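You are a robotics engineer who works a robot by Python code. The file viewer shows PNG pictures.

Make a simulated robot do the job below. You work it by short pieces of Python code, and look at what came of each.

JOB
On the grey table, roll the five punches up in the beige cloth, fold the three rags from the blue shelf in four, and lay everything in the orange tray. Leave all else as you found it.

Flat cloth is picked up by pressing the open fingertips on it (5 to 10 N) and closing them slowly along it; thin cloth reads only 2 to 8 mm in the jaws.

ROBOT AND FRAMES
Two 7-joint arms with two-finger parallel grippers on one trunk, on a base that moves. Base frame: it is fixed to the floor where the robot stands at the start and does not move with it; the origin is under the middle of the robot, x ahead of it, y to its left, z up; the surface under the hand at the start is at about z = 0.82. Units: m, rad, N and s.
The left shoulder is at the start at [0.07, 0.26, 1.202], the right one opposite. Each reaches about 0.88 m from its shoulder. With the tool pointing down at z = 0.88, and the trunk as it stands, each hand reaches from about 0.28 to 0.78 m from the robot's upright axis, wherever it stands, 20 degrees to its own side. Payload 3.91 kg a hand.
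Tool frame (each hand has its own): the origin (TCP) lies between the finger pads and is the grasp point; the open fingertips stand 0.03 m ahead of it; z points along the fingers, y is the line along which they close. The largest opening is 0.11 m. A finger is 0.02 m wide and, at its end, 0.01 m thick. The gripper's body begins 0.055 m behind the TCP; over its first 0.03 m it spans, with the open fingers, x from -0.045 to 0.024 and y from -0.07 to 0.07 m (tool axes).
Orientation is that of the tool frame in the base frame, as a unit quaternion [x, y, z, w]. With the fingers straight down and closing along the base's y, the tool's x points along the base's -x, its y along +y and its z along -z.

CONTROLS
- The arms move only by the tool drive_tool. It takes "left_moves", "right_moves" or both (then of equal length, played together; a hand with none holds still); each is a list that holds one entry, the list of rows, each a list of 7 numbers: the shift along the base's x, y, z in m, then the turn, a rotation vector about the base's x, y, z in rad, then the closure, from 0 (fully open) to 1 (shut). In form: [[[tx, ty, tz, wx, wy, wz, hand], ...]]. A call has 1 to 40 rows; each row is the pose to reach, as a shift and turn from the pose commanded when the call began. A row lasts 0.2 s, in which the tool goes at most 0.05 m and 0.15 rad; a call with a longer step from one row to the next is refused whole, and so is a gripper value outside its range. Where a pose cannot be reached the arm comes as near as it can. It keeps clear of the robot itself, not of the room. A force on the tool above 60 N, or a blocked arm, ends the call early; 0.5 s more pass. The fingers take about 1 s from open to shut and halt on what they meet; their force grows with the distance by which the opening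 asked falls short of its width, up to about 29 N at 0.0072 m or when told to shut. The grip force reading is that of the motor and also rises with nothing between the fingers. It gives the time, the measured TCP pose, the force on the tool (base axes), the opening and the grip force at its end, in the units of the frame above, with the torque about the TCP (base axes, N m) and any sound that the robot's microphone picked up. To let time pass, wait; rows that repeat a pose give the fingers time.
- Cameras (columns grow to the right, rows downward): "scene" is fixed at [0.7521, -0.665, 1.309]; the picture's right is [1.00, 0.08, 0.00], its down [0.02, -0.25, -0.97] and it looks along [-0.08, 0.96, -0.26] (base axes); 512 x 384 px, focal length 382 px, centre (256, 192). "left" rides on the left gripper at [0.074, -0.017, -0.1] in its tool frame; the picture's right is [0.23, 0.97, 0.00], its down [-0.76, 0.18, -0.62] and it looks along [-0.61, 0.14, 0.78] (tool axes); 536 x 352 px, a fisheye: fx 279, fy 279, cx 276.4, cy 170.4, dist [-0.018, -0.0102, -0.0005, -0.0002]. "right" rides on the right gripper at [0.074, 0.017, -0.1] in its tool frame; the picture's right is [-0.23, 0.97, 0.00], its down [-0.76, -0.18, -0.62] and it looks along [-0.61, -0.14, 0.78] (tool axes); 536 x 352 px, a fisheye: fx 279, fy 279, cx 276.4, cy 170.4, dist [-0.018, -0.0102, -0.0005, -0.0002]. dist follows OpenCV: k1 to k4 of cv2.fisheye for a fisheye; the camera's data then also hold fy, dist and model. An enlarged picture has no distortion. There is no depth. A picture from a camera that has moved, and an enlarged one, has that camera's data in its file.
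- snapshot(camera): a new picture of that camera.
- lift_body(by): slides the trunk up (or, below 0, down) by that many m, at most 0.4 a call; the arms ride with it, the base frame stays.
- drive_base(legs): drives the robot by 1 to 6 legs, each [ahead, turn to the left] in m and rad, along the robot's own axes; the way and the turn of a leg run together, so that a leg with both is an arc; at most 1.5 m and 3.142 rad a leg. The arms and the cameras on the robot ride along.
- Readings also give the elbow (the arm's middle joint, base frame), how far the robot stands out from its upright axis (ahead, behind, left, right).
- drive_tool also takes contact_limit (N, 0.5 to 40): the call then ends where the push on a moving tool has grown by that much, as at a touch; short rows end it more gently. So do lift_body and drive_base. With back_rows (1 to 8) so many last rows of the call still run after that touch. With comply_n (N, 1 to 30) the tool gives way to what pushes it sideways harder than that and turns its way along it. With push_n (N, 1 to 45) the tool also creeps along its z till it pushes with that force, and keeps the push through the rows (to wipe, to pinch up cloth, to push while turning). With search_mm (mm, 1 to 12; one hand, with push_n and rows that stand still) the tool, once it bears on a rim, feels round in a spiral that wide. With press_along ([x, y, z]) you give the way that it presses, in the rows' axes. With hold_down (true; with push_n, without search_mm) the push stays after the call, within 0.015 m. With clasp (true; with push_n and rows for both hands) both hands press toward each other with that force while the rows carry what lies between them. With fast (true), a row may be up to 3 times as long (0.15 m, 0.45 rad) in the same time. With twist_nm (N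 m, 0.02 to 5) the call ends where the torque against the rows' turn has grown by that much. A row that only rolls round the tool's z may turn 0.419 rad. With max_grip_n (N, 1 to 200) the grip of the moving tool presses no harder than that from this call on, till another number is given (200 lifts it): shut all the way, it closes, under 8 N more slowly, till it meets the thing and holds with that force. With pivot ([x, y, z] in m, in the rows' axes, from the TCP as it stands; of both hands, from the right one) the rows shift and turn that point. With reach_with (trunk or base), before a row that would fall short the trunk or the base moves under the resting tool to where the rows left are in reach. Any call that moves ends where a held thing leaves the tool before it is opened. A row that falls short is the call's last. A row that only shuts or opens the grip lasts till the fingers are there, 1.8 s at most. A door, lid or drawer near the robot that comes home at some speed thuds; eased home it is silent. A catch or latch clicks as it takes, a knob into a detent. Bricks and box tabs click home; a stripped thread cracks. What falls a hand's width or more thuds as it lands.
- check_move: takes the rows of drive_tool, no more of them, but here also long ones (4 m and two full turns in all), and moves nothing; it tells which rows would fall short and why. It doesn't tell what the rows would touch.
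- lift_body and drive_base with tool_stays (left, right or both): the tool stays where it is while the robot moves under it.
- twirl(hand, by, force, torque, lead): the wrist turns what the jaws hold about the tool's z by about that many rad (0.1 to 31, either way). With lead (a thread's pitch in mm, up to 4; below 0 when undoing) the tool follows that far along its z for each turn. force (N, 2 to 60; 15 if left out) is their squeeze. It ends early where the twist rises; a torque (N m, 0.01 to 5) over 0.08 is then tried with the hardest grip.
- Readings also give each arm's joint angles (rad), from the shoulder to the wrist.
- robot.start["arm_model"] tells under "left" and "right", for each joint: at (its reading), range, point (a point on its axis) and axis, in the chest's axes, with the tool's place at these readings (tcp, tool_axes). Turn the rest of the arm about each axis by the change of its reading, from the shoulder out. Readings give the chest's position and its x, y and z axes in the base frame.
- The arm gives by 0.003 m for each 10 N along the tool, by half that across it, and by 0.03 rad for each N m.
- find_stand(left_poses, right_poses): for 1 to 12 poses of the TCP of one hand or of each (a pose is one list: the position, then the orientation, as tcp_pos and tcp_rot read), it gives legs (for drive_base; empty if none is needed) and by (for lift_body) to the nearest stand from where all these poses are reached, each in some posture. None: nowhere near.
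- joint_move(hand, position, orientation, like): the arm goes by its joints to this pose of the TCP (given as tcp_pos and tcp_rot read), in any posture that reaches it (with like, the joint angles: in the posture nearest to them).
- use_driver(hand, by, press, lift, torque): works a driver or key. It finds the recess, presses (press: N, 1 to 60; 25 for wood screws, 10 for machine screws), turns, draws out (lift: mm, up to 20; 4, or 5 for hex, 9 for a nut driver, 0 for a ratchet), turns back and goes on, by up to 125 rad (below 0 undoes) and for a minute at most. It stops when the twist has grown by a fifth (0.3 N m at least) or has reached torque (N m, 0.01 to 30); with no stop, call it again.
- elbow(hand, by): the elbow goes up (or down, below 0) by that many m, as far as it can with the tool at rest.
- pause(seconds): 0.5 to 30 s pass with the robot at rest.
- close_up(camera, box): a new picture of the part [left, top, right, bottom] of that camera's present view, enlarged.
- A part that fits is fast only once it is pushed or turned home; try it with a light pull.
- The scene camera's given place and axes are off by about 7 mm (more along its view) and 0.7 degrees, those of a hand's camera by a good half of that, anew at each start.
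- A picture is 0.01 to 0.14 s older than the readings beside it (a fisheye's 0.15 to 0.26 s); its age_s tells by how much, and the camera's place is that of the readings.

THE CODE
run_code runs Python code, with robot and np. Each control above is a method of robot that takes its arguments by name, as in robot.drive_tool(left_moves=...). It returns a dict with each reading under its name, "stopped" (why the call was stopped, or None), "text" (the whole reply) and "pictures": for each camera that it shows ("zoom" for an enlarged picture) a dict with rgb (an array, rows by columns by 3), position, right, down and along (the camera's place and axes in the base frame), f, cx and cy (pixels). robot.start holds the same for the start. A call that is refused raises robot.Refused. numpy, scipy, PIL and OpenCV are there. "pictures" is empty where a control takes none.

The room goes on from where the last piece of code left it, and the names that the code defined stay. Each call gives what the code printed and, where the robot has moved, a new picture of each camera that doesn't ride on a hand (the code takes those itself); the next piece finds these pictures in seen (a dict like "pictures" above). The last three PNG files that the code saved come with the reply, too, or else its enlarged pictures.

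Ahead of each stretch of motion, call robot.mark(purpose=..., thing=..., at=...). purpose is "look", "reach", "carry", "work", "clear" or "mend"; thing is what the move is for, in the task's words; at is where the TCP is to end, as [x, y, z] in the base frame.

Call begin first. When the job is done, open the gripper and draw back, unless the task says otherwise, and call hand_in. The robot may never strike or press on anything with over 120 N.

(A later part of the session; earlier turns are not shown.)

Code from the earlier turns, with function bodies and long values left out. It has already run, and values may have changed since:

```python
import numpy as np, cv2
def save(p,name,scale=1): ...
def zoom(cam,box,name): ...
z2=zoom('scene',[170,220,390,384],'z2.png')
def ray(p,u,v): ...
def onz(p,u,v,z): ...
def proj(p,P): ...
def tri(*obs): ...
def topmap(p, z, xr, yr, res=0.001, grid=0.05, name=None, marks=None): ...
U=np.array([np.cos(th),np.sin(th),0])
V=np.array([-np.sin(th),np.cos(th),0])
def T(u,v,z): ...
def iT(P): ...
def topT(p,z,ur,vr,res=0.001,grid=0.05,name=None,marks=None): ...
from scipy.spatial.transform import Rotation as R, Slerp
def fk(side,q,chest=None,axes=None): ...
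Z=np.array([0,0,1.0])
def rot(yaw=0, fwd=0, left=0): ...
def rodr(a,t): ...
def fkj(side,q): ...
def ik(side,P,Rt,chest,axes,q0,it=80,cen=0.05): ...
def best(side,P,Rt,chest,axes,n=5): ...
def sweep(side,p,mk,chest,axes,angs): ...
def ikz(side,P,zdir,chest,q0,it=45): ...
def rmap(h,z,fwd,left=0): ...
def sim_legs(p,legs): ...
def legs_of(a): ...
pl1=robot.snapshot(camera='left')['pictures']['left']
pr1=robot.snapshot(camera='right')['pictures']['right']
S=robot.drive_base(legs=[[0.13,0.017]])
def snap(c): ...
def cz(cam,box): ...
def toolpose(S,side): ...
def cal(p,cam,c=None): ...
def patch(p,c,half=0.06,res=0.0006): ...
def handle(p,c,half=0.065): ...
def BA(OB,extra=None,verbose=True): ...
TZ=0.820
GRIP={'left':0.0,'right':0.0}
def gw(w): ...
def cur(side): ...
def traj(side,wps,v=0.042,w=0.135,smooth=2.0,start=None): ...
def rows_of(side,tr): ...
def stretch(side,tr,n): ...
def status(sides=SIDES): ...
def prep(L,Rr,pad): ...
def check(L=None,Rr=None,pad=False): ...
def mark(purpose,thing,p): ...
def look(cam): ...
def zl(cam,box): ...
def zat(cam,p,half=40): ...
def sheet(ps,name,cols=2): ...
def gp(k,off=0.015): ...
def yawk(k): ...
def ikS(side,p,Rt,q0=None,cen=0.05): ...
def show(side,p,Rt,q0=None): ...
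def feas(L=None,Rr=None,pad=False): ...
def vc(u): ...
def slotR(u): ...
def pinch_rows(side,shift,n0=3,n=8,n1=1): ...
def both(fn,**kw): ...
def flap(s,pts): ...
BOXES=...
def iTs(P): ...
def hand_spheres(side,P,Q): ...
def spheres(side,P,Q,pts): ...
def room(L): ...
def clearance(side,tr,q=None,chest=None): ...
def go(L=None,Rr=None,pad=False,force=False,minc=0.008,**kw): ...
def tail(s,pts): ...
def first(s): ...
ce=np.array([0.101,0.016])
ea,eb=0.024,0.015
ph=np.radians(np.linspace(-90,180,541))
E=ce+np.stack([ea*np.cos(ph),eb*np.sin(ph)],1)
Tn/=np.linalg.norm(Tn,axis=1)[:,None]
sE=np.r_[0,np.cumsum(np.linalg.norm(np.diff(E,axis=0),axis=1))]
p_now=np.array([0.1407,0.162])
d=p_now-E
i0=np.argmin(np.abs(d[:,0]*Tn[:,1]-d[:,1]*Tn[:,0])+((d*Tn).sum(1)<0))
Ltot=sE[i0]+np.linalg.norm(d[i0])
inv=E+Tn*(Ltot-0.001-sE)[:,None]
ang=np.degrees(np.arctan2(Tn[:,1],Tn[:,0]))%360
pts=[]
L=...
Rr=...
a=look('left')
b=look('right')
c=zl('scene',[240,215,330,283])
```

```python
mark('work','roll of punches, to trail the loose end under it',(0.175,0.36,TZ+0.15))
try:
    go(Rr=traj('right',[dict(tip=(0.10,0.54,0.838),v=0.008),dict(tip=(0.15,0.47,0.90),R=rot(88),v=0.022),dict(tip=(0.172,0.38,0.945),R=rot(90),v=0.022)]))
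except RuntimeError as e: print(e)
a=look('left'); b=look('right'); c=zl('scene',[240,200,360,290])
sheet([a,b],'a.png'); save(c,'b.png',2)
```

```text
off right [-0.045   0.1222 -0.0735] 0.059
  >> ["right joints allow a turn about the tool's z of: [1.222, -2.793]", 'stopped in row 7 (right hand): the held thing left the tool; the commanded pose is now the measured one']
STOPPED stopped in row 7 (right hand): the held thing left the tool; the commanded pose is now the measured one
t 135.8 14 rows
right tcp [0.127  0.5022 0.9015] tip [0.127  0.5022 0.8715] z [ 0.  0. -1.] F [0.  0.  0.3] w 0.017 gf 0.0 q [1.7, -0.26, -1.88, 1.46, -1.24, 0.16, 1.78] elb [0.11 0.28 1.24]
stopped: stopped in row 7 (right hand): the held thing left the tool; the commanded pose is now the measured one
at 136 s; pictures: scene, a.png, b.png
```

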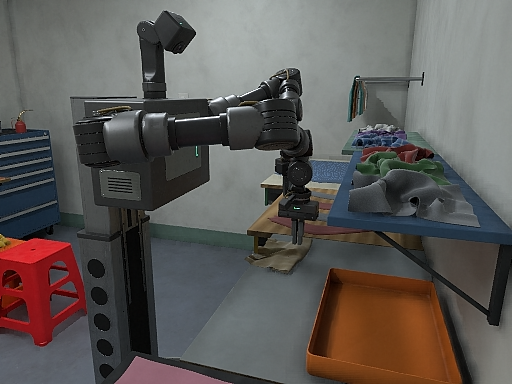

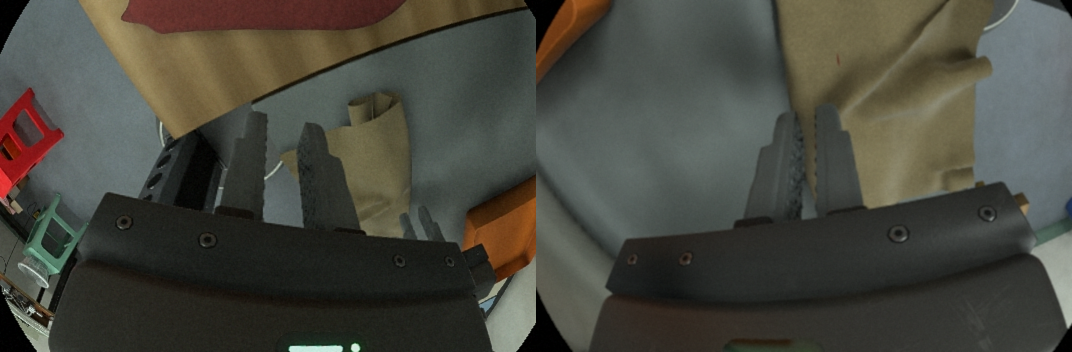

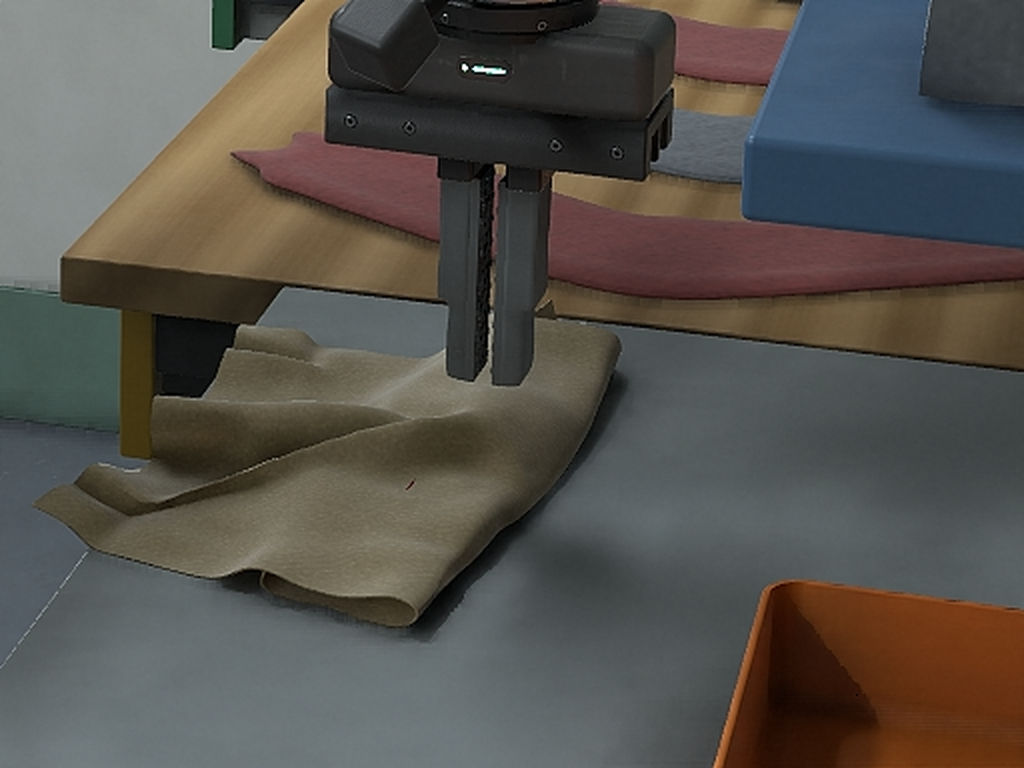

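```python
GRIP['right']=gw(S['right_gripper_width'])
sheet([topT(a,0.832,(-0.04,0.20),(0.38,0.70),res=0.00053,grid=0.02),topT(b,0.832,(-0.04,0.20),(0.38,0.70),res=0.00053,grid=0.02)],'a.png')
a1=zl('left',[270,70,440,240]); b1=zl('right',[230,0,470,210]); c2=zl('scene',[240,232,310,284])
sheet([a1,b1],'b.png'); save(c2,'c.png',2)
```

```text
at 136 s; pictures: a.png, b.png, c.png
```

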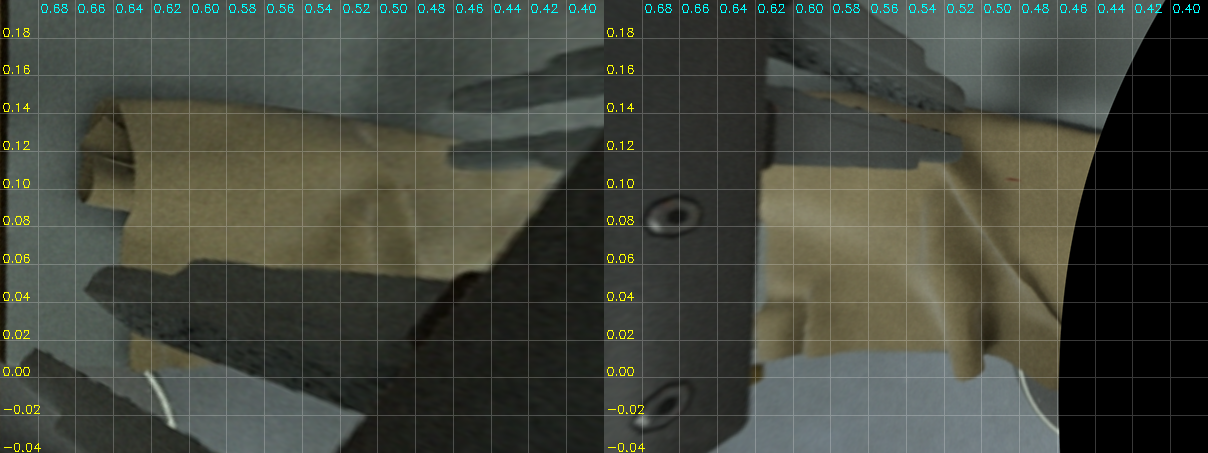

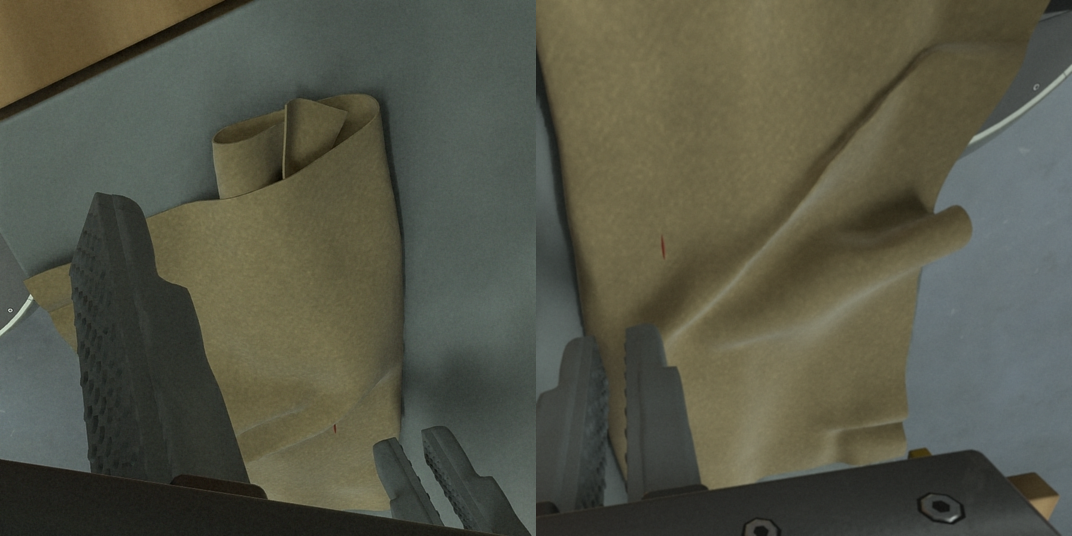

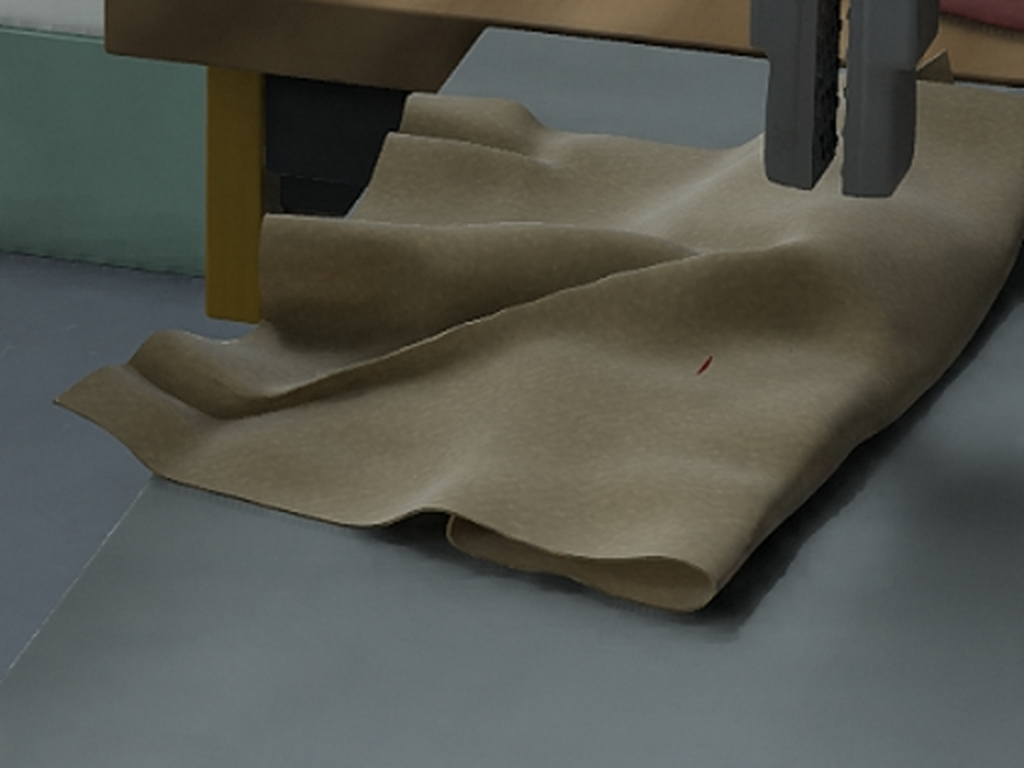

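```python
mark('work','roll the punches up in the beige cloth',(0.088,0.548,0.865))
Rr=traj('right',[dict(tip=(0.12,0.46,0.89),v=0.03),dict(tip=(0.08,0.27,0.95),R=rot(90),g=gw(0.03))])
L=traj('left',[dict(n=2),dict(tip=(0.08,0.58,0.90),R=rot(-180),g=gw(0.05),v=0.03),dict(tip=(0.088,0.548,0.865),R=rot(-188),v=0.02),dict(tip=(0.088,0.548,0.850),v=0.012)])
go(L,Rr,pad=True)
go(traj('left',[dict(tip=(0.088,0.548,0.832),v=0.004)],smooth=0),contact_limit=2.5)
a=look('left'); c=zl('scene',[240,215,330,283])
sheet([a,topT(a,0.835,(-0.04,0.20),(0.40,0.68),res=0.00053,grid=0.02)],'a.png'); save(c,'b.png',2)
```

```text
>> ["left joints allow a turn about the tool's z of: [3.142, -2.967]", "right joints allow a turn about the tool's z of: [1.047, -4.887]"]
t 140.0 15 rows
left tcp [0.0882 0.5476 0.88  ] tip [0.088  0.5476 0.85  ] z [-0. -0. -1.] F [-0.6 -0.1  0.1] w 0.0493 gf 0.1 q [1.78, 0.28, -2.1, 2.13, -1.06, -0.07, 0.08] elb [0.11 0.75 1.26]
right tcp [0.0798 0.2698 0.9799] tip [0.0799 0.2698 0.9499] z [ 0.  0. -1.] F [0.  0.  0.3] w 0.0309 gf 0.0 q [1.92, 0.36, -1.86, 2.26, -1.24, 0.14, 1.87] elb [0.09 0.05 1.32]
  >> ["left joints allow a turn about the tool's z of: [3.142, -2.967]", "stopped in row 5 (left hand): the force on the tool changed by as much as was asked; the commanded pose now lies on the row's line, as far along as the tool got"]
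STOPPED stopped in row 5 (left hand): the force on the tool changed by as much as was asked; the commanded pose now lies on the row's line, as far along as the tool got
t 141.8 5 rows
left tcp [0.0883 0.548  0.8641] tip [0.0882 0.5479 0.8341] z [-0. -0. -1.] F [-0.2 -0.5  1. ] w 0.0493 gf 0.1 q [1.75, 0.26, -2.14, 2.11, -1.03, -0.1, 0.06] elb [0.12 0.75 1.25]
at 142 s; pictures: scene, a.png, b.png
```

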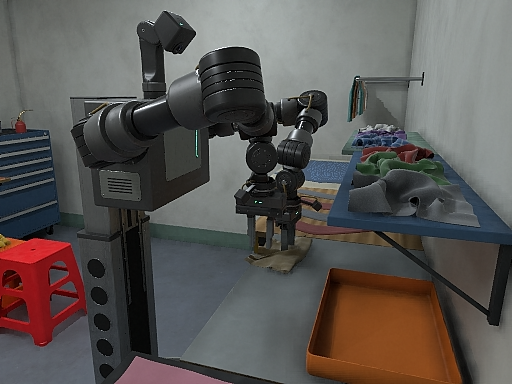

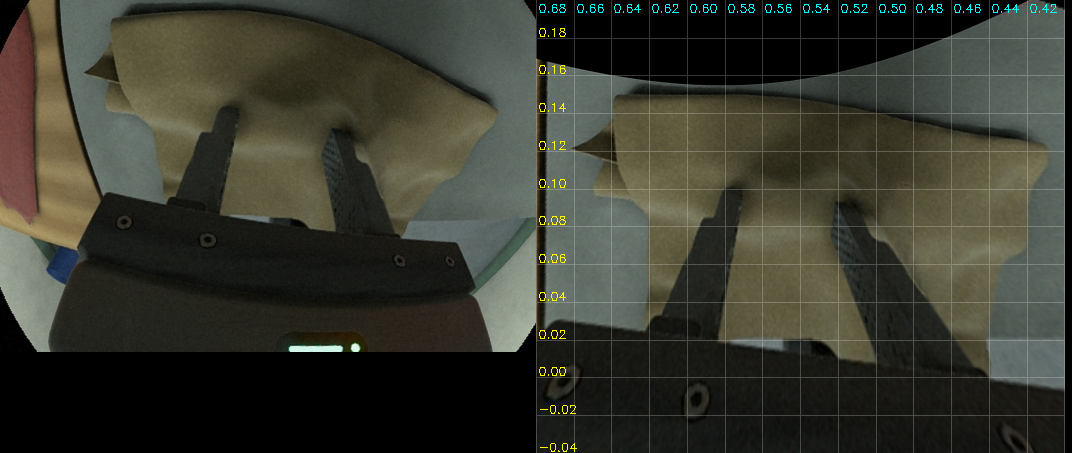

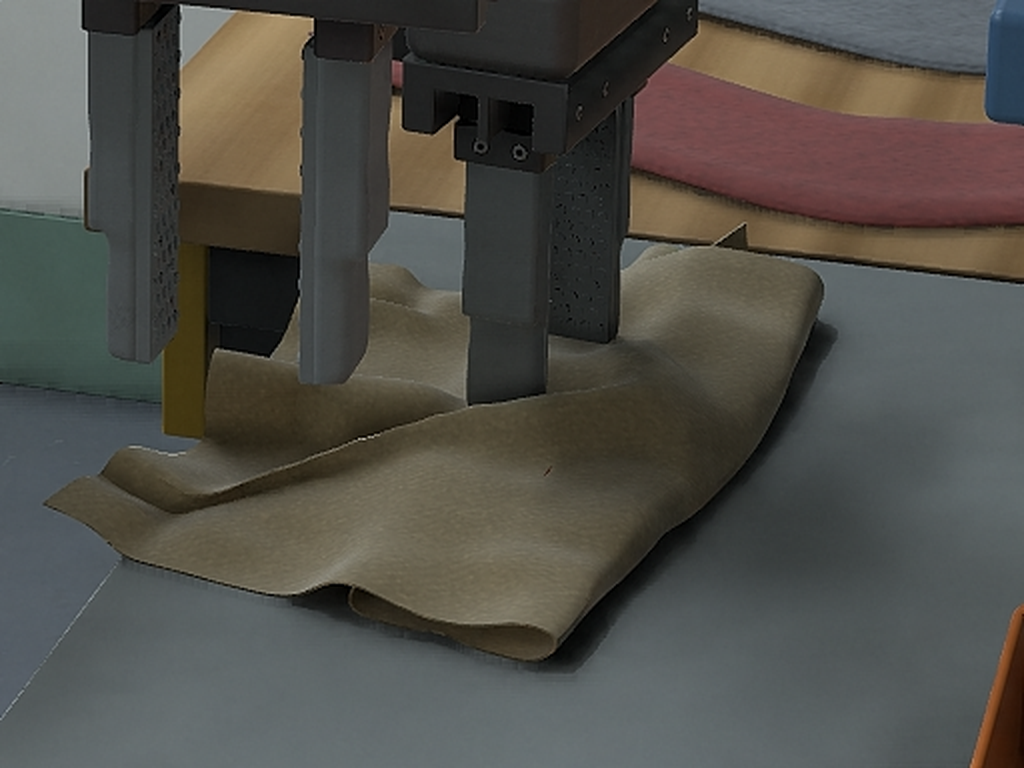

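```python
mark('work','roll the punches up in the beige cloth',(0.176,0.538,0.866))
try:
    go(traj('left',[dict(n=1),dict(tip=(0.108,0.545,0.837),v=0.006),dict(tip=(0.176,0.538,0.837),R=rot(-184),v=0.007)],smooth=1),push_n=4)
except RuntimeError as e: print(e)
a=look('left'); c=zl('scene',[250,215,340,283])
sheet([a,topT(a,0.835,(0.0,0.24),(0.40,0.68),res=0.00053,grid=0.02)],'a.png'); save(c,'b.png',2)
```

```text
off left [-0.0001 -0.0002 -0.0061] 0.009
  >> ["left joints allow a turn about the tool's z of: [2.967, -3.142]"]
t 145.5 16 rows
left tcp [0.1759 0.5378 0.8609] tip [0.176  0.538  0.8309] z [ 0.    0.01 -1.  ] F [-0.6  0.2  0.1] w 0.0493 gf 0.0 q [1.74, 0.22, -2.13, 1.77, -1.03, 0.06, -0.13] elb [0.12 0.73 1.25]
at 146 s; pictures: scene, a.png, b.png
```

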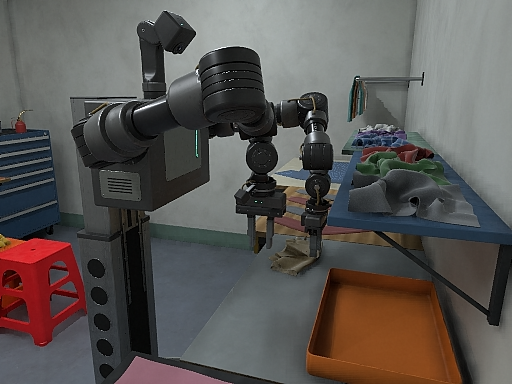

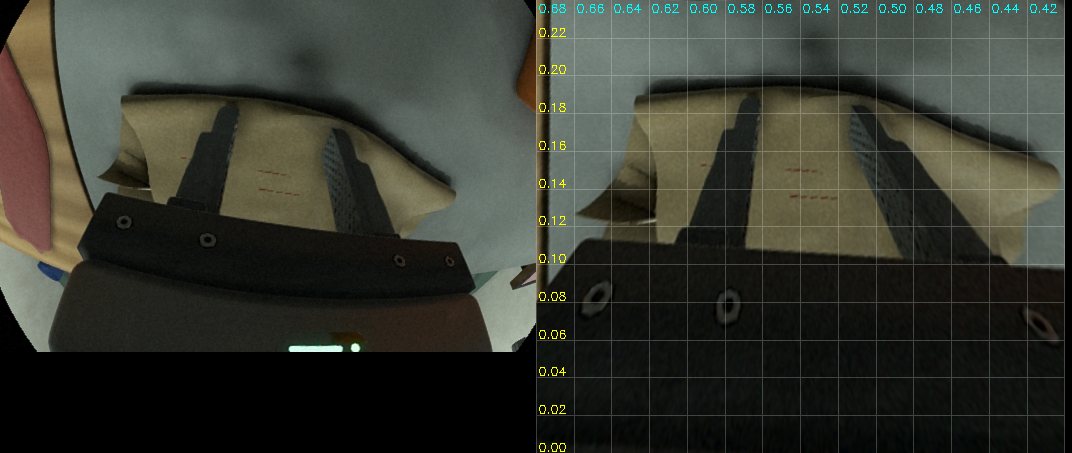

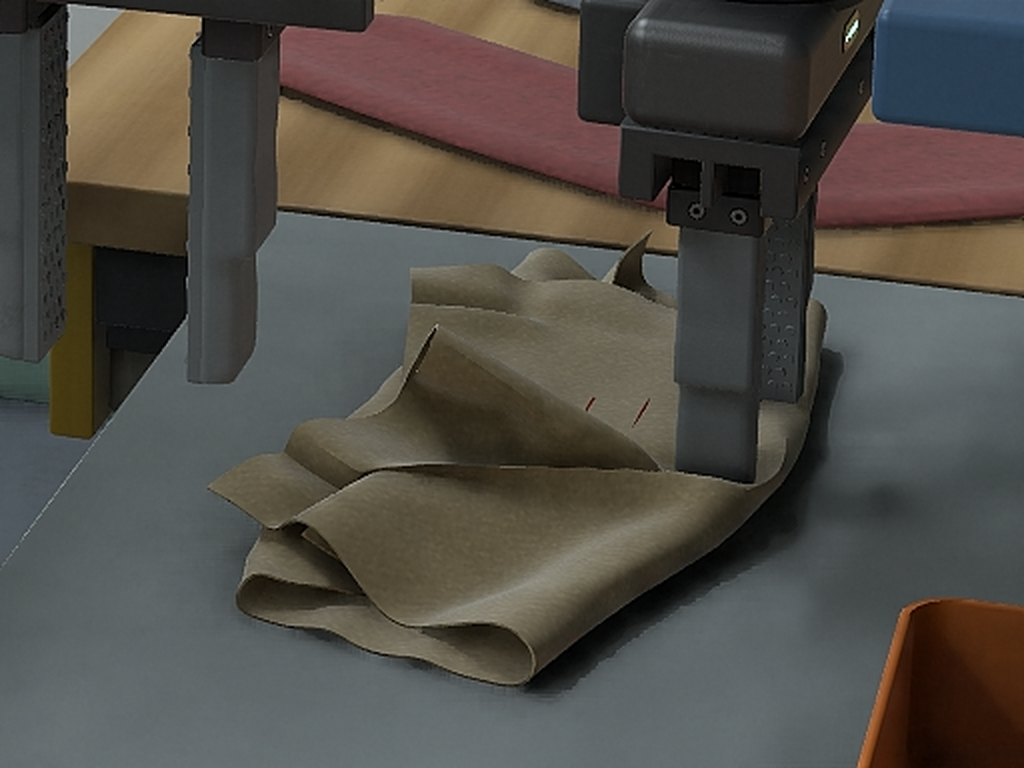

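```python
mark('mend','loosened roll of the beige cloth',(0.08,0.60,0.94))
L=traj('left',[dict(tip=(0.172,0.539,0.865),v=0.015),dict(tip=(0.07,0.61,0.92),R=rot(-183),v=0.025)])
Rr=traj('right',[dict(tip=(0.07,0.39,0.925),R=rot(170),v=0.025)])
go(L,Rr)
a=look('left'); b=look('right'); c=zl('scene',[250,215,340,283])
sheet([a,b,topT(a,0.83,(0.0,0.24),(0.38,0.68),res=0.00056,grid=0.02),topT(b,0.83,(0.0,0.24),(0.38,0.68),res=0.00056,grid=0.02)],'a.png'); save(c,'b.png',2)
```

```text
>> ["left joints allow a turn about the tool's z of: [3.142, -2.793]", "right joints allow a turn about the tool's z of: [2.269, -3.665]"]
t 148.6 13 rows
left tcp [0.0701 0.6107 0.9504] tip [0.0702 0.6105 0.9204] z [ 0.   -0.01 -1.  ] F [-0.1 -0.1 -0.1] w 0.0493 gf 0.0 q [1.96, 0.48, -2.07, 2.34, -1.11, 0.04, 0.16] elb [0.08 0.82 1.32]
right tcp [0.0695 0.3907 0.9554] tip [0.0695 0.3907 0.9254] z [-0. -0. -1.] F [-0.2 -0.1  0.4] w 0.0309 gf 0.0 q [1.91, 0.01, -1.91, 2.06, -1.12, 0.15, 0.62] elb [0.11 0.18 1.32]
at 149 s; pictures: scene, a.png, b.png
```

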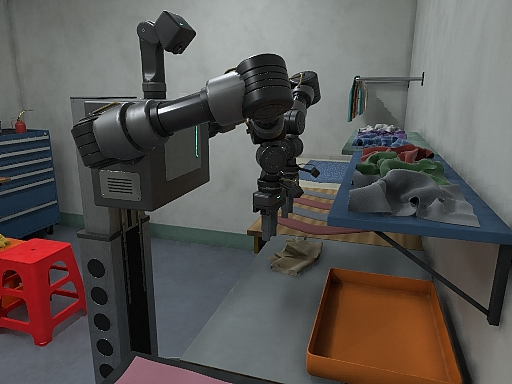

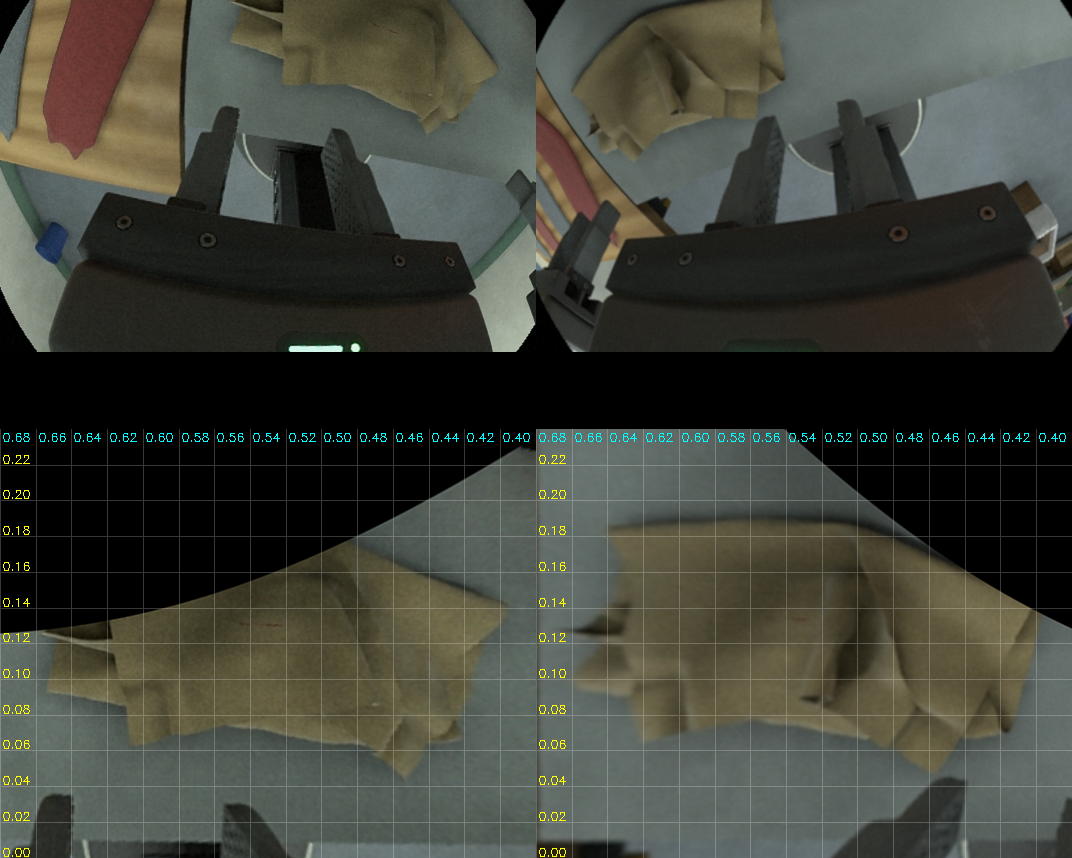

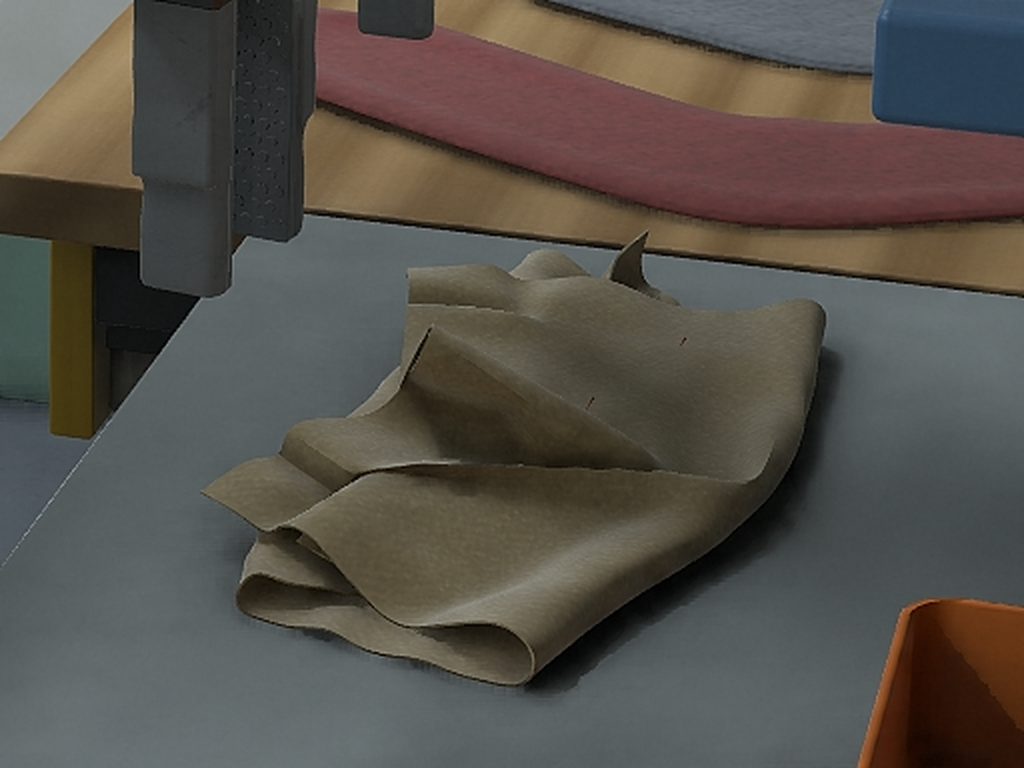

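```python
a1=zl('left',[225,0,345,110]); a2=zl('left',[380,30,510,150]); b1=zl('right',[130,30,260,140]); b2=zl('right',[30,70,150,175])
sheet([a1,a2,b1,b2],'a.png'); c2=zl('scene',[262,232,312,280]); save(c2,'b.png',2)
```

```text
at 149 s; pictures: a.png, b.png
```

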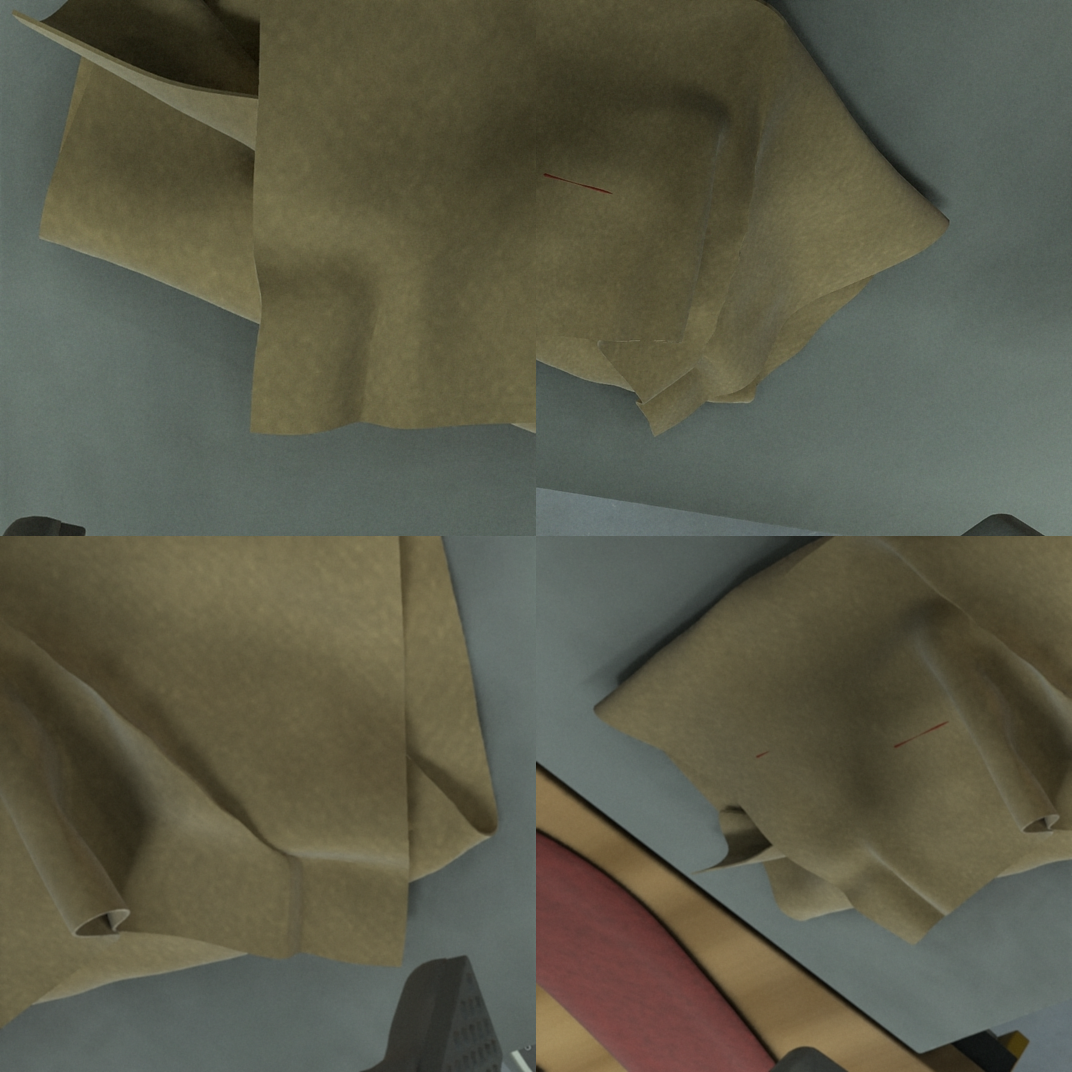

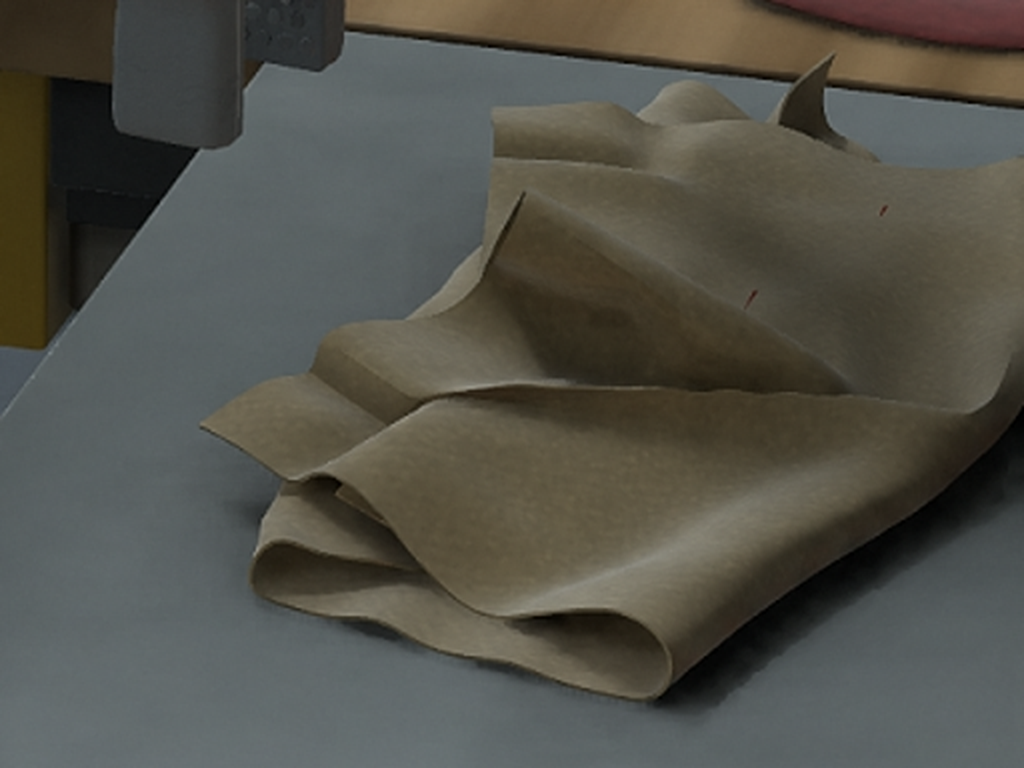

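```python
def tr3(*o):
    X,e=tri(*o); return np.round(iT(X),4),np.round(np.array(e)*1000,1)
print('left corner',tr3((a1,251,432),(b2,917-536,945-536),(c2,492/2,108/2)))
print('left corner (hands)',tr3((a1,251,432),(b2,917-536,945-536)))
print('left pleat',tr3((a1,366,422),(b2,948-536,913-536)))
print('right corner',tr3((a2,655-536,436),(b1,403,966-536),(c2,200/2,426/2)))
print('right corner (hands)',tr3((a2,655-536,436),(b1,403,966-536)))
print('right pleat',tr3((a2,637-536,403),(b1,298,953-536)))
print('inner left corner',tr3((a1,12,14),(b2,695-536,873-536),(c2,833/2,53/2)))
print('rear fold left',tr3((a1,41,238),(b2,792-536,920-536)),'right',tr3((a2,752-536,402),(b1,495,833-536)))
print('rod',tr3((a2,578-536,184),(b2,920-536,735-536)))
print('b1',[np.round(iT(onz(b1,u_,v_-536,0.828)),3) for u_,v_ in [(403,966),(298,953),(200,942),(408,870),(295,858),(410,882),(245,955)]])
```

```text
left corner (array([0.0673, 0.6076, 0.8392]), array([1.3, 1.1, 2.3]))
left corner (hands) (array([0.0665, 0.6074, 0.8403]), array([0.1, 0.1]))
left pleat (array([0.0723, 0.5843, 0.8375]), array([0.8, 0.8]))
right corner (array([0.0469, 0.4549, 0.8317]), array([2.1, 0.3, 2.3]))
right corner (hands) (array([0.0461, 0.455 , 0.8328]), array([1., 1.]))
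right pleat (array([0.0623, 0.4759, 0.8388]), array([1.2, 1.2]))
inner left corner (array([0.1291, 0.6591, 0.84  ]), array([1.8, 1.2, 2.4]))
rear fold left (array([0.0953, 0.6521, 0.8361]), array([1.3, 1.3])) right (array([0.0668, 0.417 , 0.8265]), array([1.3, 1.3]))
rod (array([0.1319, 0.5351, 0.8353]), array([1.2, 1.2]))
b1 [array([0.045, 0.457, 0.828]), array([0.06 , 0.481, 0.828]), array([0.073, 0.504, 0.828]), array([0.069, 0.442, 0.828]), array([0.083, 0.467, 0.828]), array([0.066, 0.443, 0.828]), array([0.065, 0.495, 0.828])]
at 149 s; pictures: none, as the robot has not moved
```

```python
print('apex',tr3((b1,128,912-536),(c2,525/2,192/2),(b2,1056-536,817-536)))
print('apex hands',tr3((b1,128,912-536),(a2,685-536,341)))
print('front end',tr3((b2,920-536,645-536),(a2,722-536,120)))
for z in (0.84,0.85,0.86): print(z,[np.round(iT(onz(b1,u_,v_-536,z)),3) for u_,v_ in [(128,912),(75,928),(60,800),(0,700)]],np.round(iT(onz(a2,685-536,341,z)),3),np.round(iT(onz(a2,705-536,230,z)),3))
```

```text
apex (array([0.0986, 0.4865, 0.8714]), array([1.6, 2.9, 1.4]))
apex hands (array([0.0956, 0.4905, 0.8649]), array([0.1, 0.1]))
front end (array([0.1538, 0.5044, 0.8453]), array([0.5, 0.5]))
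0.84 [array([0.09 , 0.508, 0.84 ]), array([0.092, 0.523, 0.84 ]), array([0.119, 0.503, 0.84 ]), array([0.141, 0.5  , 0.84 ])] [0.089 0.472 0.84 ] [0.126 0.488 0.84 ]
0.85 [array([0.092, 0.501, 0.85 ]), array([0.094, 0.516, 0.85 ]), array([0.119, 0.496, 0.85 ]), array([0.14 , 0.493, 0.85 ])] [0.092 0.479 0.85 ] [0.127 0.495 0.85 ]
0.86 [array([0.095, 0.494, 0.86 ]), array([0.096, 0.508, 0.86 ]), array([0.12, 0.49, 0.86]), array([0.14 , 0.486, 0.86 ])] [0.094 0.487 0.86 ] [0.127 0.501 0.86 ]
at 149 s; pictures: none, as the robot has not moved
```

```python
def rz(Q,deg): return Q@R.from_rotvec([0,0,np.radians(deg)]).as_matrix()
def yawR(Q,deg): return R.from_rotvec(Z*np.radians(deg)).as_matrix()@Q
print('left table height',tr3((cal(pl1,'left'),620/2,10/2),(cal(z2,'scene'),181,27)),tr3((cal(pl1,'left'),634/2,335/2),(cal(pr1,'right'),932/2,228/2)))
QL=rot(-180,0,-50)
L=traj('left',[dict(tip=(0.073,0.625,0.862),R=QL,g=gw(0.03),v=0.025),dict(tip=(0.073,0.612,0.8415),v=0.012),dict(tip=(0.073,0.580,0.8415),v=0.012),
  dict(tip=(0.073,0.588,0.836),g=1.0),dict(tip=(0.09,0.61,0.90),R=yawR(rz(QL,-45),10)),dict(tip=(0.14,0.64,0.97),R=yawR(rz(QL,-90),20)),dict(tip=(0.22,0.64,0.90),R=yawR(rz(QL,-135),30)),dict(tip=(0.30,0.64,0.84),R=yawR(rz(QL,-180),30))])
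print(len(L),feas(L)); cl=clearance('left',L); print([(round(x[0],3),x[1][:3],x[2][:5]) for x in cl[::2]])
QR=rot(90-32)
Rr=traj('right',[dict(tip=(0.05,0.463,0.86),R=QR,g=gw(0.026)),dict(tip=(0.052,0.462,0.823)),dict(tip=(0.15,0.42,0.97),R=rot(90))])
print(feas(Rr=Rr))
```

```text
left table height (array([-0.0925,  0.6988,  0.8149]), array([0.2, 0.2])) (array([0.3713, 0.8517, 0.7861]), array([0.3, 0.3]))
41 (False, 'left hand would fall short: row 35, 36, 37, 38, 39, 40 (row 35: joint 3, 7 at its end (1 is at the shoulder); short by 0.003 m and 0.785 rad; another posture of the arm reaches the last pose; with reach_with the robot looks for a place from which the rows are in reach)')
[(0.096, 'cam', 'green'), (0.095, 'cam', 'green'), (0.085, 'bod', 'left '), (0.042, 'bod', 'left '), (0.015, 'bod', 'left '), (0.009, 'bod', 'left '), (0.007, 'bod', 'left '), (0.014, 'bod', 'left '), (0.032, 'bod', 'left '), (0.054, 'bod', 'left '), (0.079, 'bod', 'left '), (0.096, 'cam', 'left '), (0.082, 'bod', 'green'), (0.067, 'bod', 'green'), (0.075, 'j6', 'green'), (0.066, 'j6', 'green'), (0.061, 'j6', 'green'), (0.052, 'j5', 'green'), (0.037, 'bod', 'left '), (0.016, 'bod', 'left '), (0.007, 'bod', 'left ')]
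(True, 'every row is in reach')
at 149 s; pictures: scene
```

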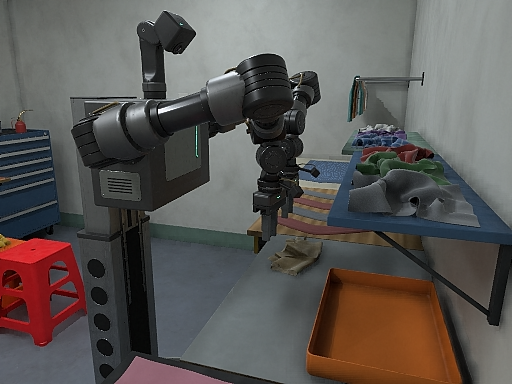

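```python
BOXES['left table']=((-0.1,0.70,0.7),(0.52,1.5,0.822)); BOXES['right table']=((-0.1,-0.7,0.7),(0.52,0.0,0.824))
mark('mend','corners of the beige cloth',(0.073,0.603,0.861))
L=traj('left',[dict(tip=(0.073,0.628,0.868),R=QL,g=gw(0.03),v=0.025),dict(tip=(0.073,0.612,0.8415),v=0.012),dict(tip=(0.073,0.581,0.8415),v=0.010)])
Rr=traj('right',[dict(tip=(0.052,0.458,0.868),R=QR,g=gw(0.026)),dict(tip=(0.0525,0.4616,0.848),v=0.012)])
go(L,Rr,pad=True)
a=look('left'); b=look('right'); c=zl('scene',[255,222,315,278])
sheet([zat('left',(0.075,0.59,0.838),60),zat('right',(0.055,0.46,0.83),60)],'a.png'); save(c,'b.png',2)
```

```text
clearance left row 11 0.022 ('body', 'left table')
  >> ["left joints allow a turn about the tool's z of: [2.269, -3.665]", "right joints allow a turn about the tool's z of: [0.349, -4.712]"]
t 152.8 19 rows
left tcp [0.0724 0.6036 0.8604] tip [0.0724 0.5806 0.8411] z [-0.   -0.77 -0.64] F [-0.3  0.   0.2] w 0.0294 gf 0.1 q [1.41, 1.02, -2.04, 2.11, -0.36, 0.15, -0.64] elb [-0.04  0.98  1.15]
right tcp [0.0535 0.4611 0.8778] tip [0.0534 0.461  0.8478] z [-0.   -0.01 -1.  ] F [-0.2 -0.4  0.5] w 0.0277 gf 0.0 q [1.65, -0.18, -1.87, 1.82, -1.25, -0.0, 2.55] elb [0.12 0.25 1.22]
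at 153 s; pictures: scene, a.png, b.png
```

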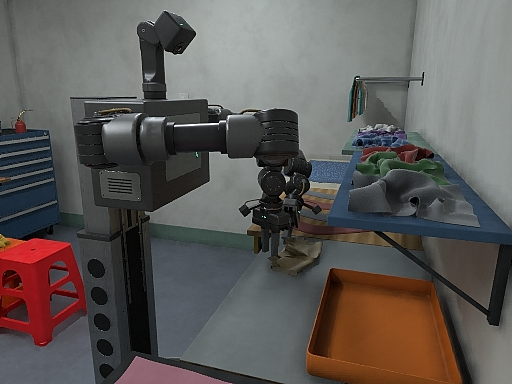

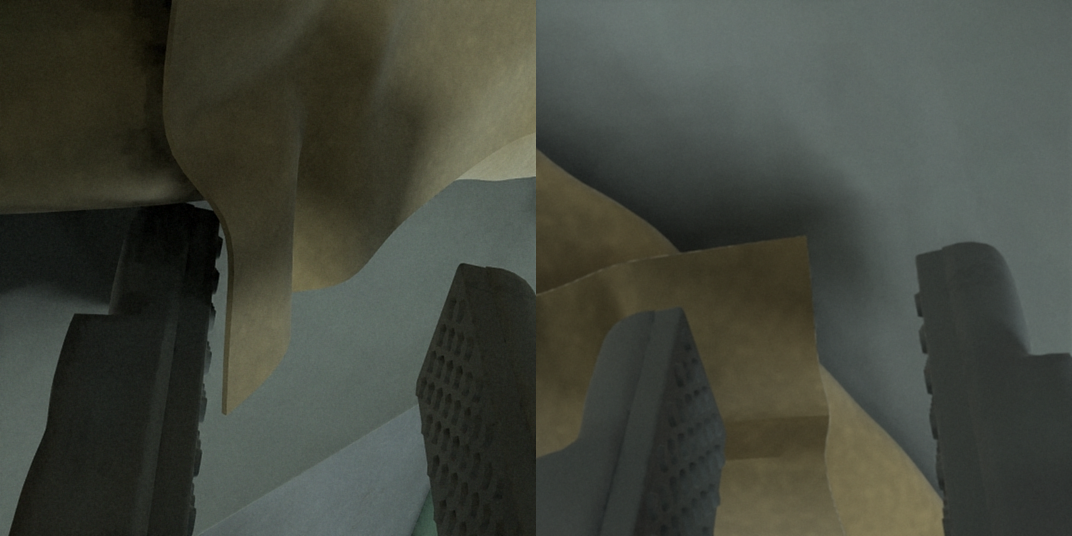

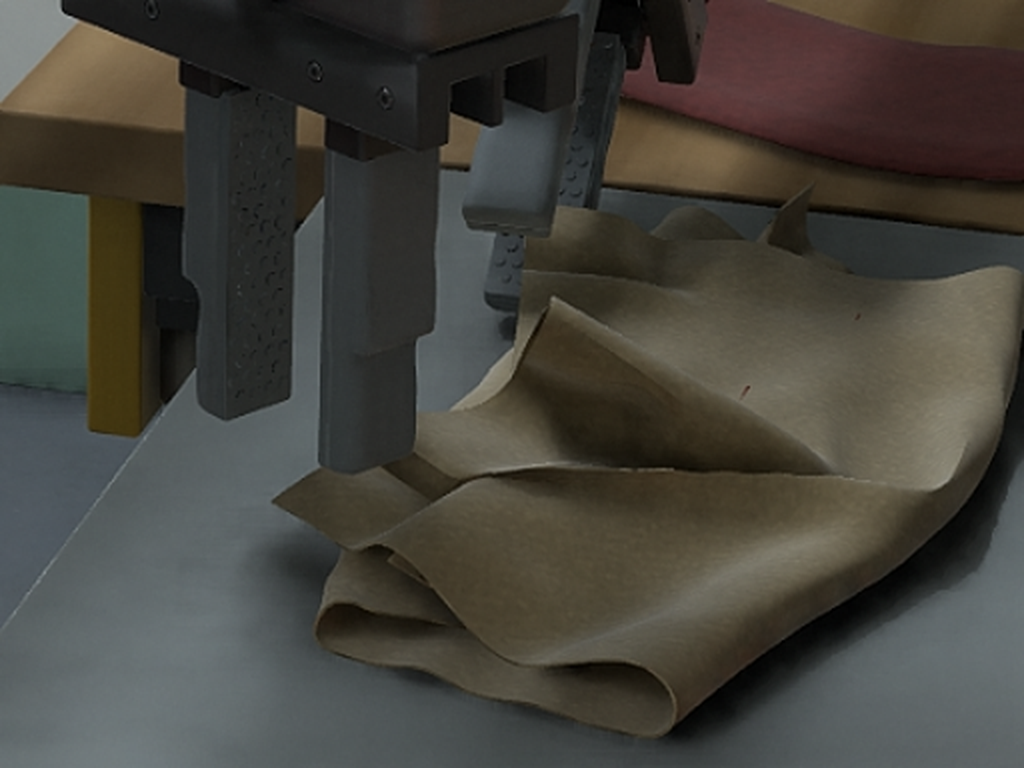

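```python
def pinch_rows(side,shift,n0=2,n=None,n1=2):
    P,Q=cur(side); g0=GRIP[side]; d=shift[0]*U+shift[1]*V; w0=0.11*(1-g0)
    n=n or max(3,int(w0/0.0045))
    return [(P,Q,g0)]*n0+[(P+d*k/n,Q,(g0+(1-g0)*k/n) if k<n else 1.0) for k in range(1,n+1)]+[(P+d,Q,1.0)]*n1
P,Q=cur('left'); Pe=T(0.073,0.587,0.8365)-0.03*Q[:,2]
L=[(P+(Pe-P)*min(k/4,1),Q,1.0 if k>=4 else GRIP['left']+(1-GRIP['left'])*k/4) for k in range(1,7)]
Rr=traj('right',[dict(tip=(0.0535,0.461,0.8235),v=0.008)])
go(L,Rr,pad=True,max_grip_n=200)
go(Rr=pinch_rows('right',(0.012*0.85,-0.012*0.53)),push_n=6)
c=zl('scene',[255,222,315,278])
sheet([zat('left',(0.075,0.59,0.838),60),zat('right',(0.06,0.455,0.83),60)],'a.png'); save(c,'b.png',2)
```

```text
clearance left row 3 0.017 ('body', 'left table')
  >> ["left joints allow a turn about the tool's z of: [2.269, -3.665]", "right joints allow a turn about the tool's z of: [0.524, -4.189]"]
t 154.4 6 rows
left tcp [0.0734 0.6098 0.8556] tip [0.0734 0.5869 0.8363] z [-0.   -0.77 -0.64] F [-0.3 -0.1  0.5] w 0.0019 gf 20.5 q [1.4, 1.03, -2.05, 2.09, -0.35, 0.17, -0.66] elb [-0.04  0.98  1.15]
right tcp [0.0529 0.4609 0.8536] tip [0.0529 0.4608 0.8236] z [ 0. -0. -1.] F [-0.2  0.2  0.6] w 0.0277 gf 0.1 q [1.61, -0.19, -1.92, 1.79, -1.22, -0.04, 2.53] elb [0.11 0.25 1.2 ]
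  >> ["right joints allow a turn about the tool's z of: [0.524, -4.363]"]
t 156.4 9 rows
right tcp [0.0621 0.4558 0.8523] tip [0.0621 0.4557 0.8223] z [-0. -0. -1.] F [-1.5  0.2  6.7] w 0.0017 gf 28.8 q [1.61, -0.17, -1.93, 1.78, -1.21, -0.04, 2.49] elb [0.12 0.25 1.2 ]
at 156 s; pictures: scene, a.png, b.png
```

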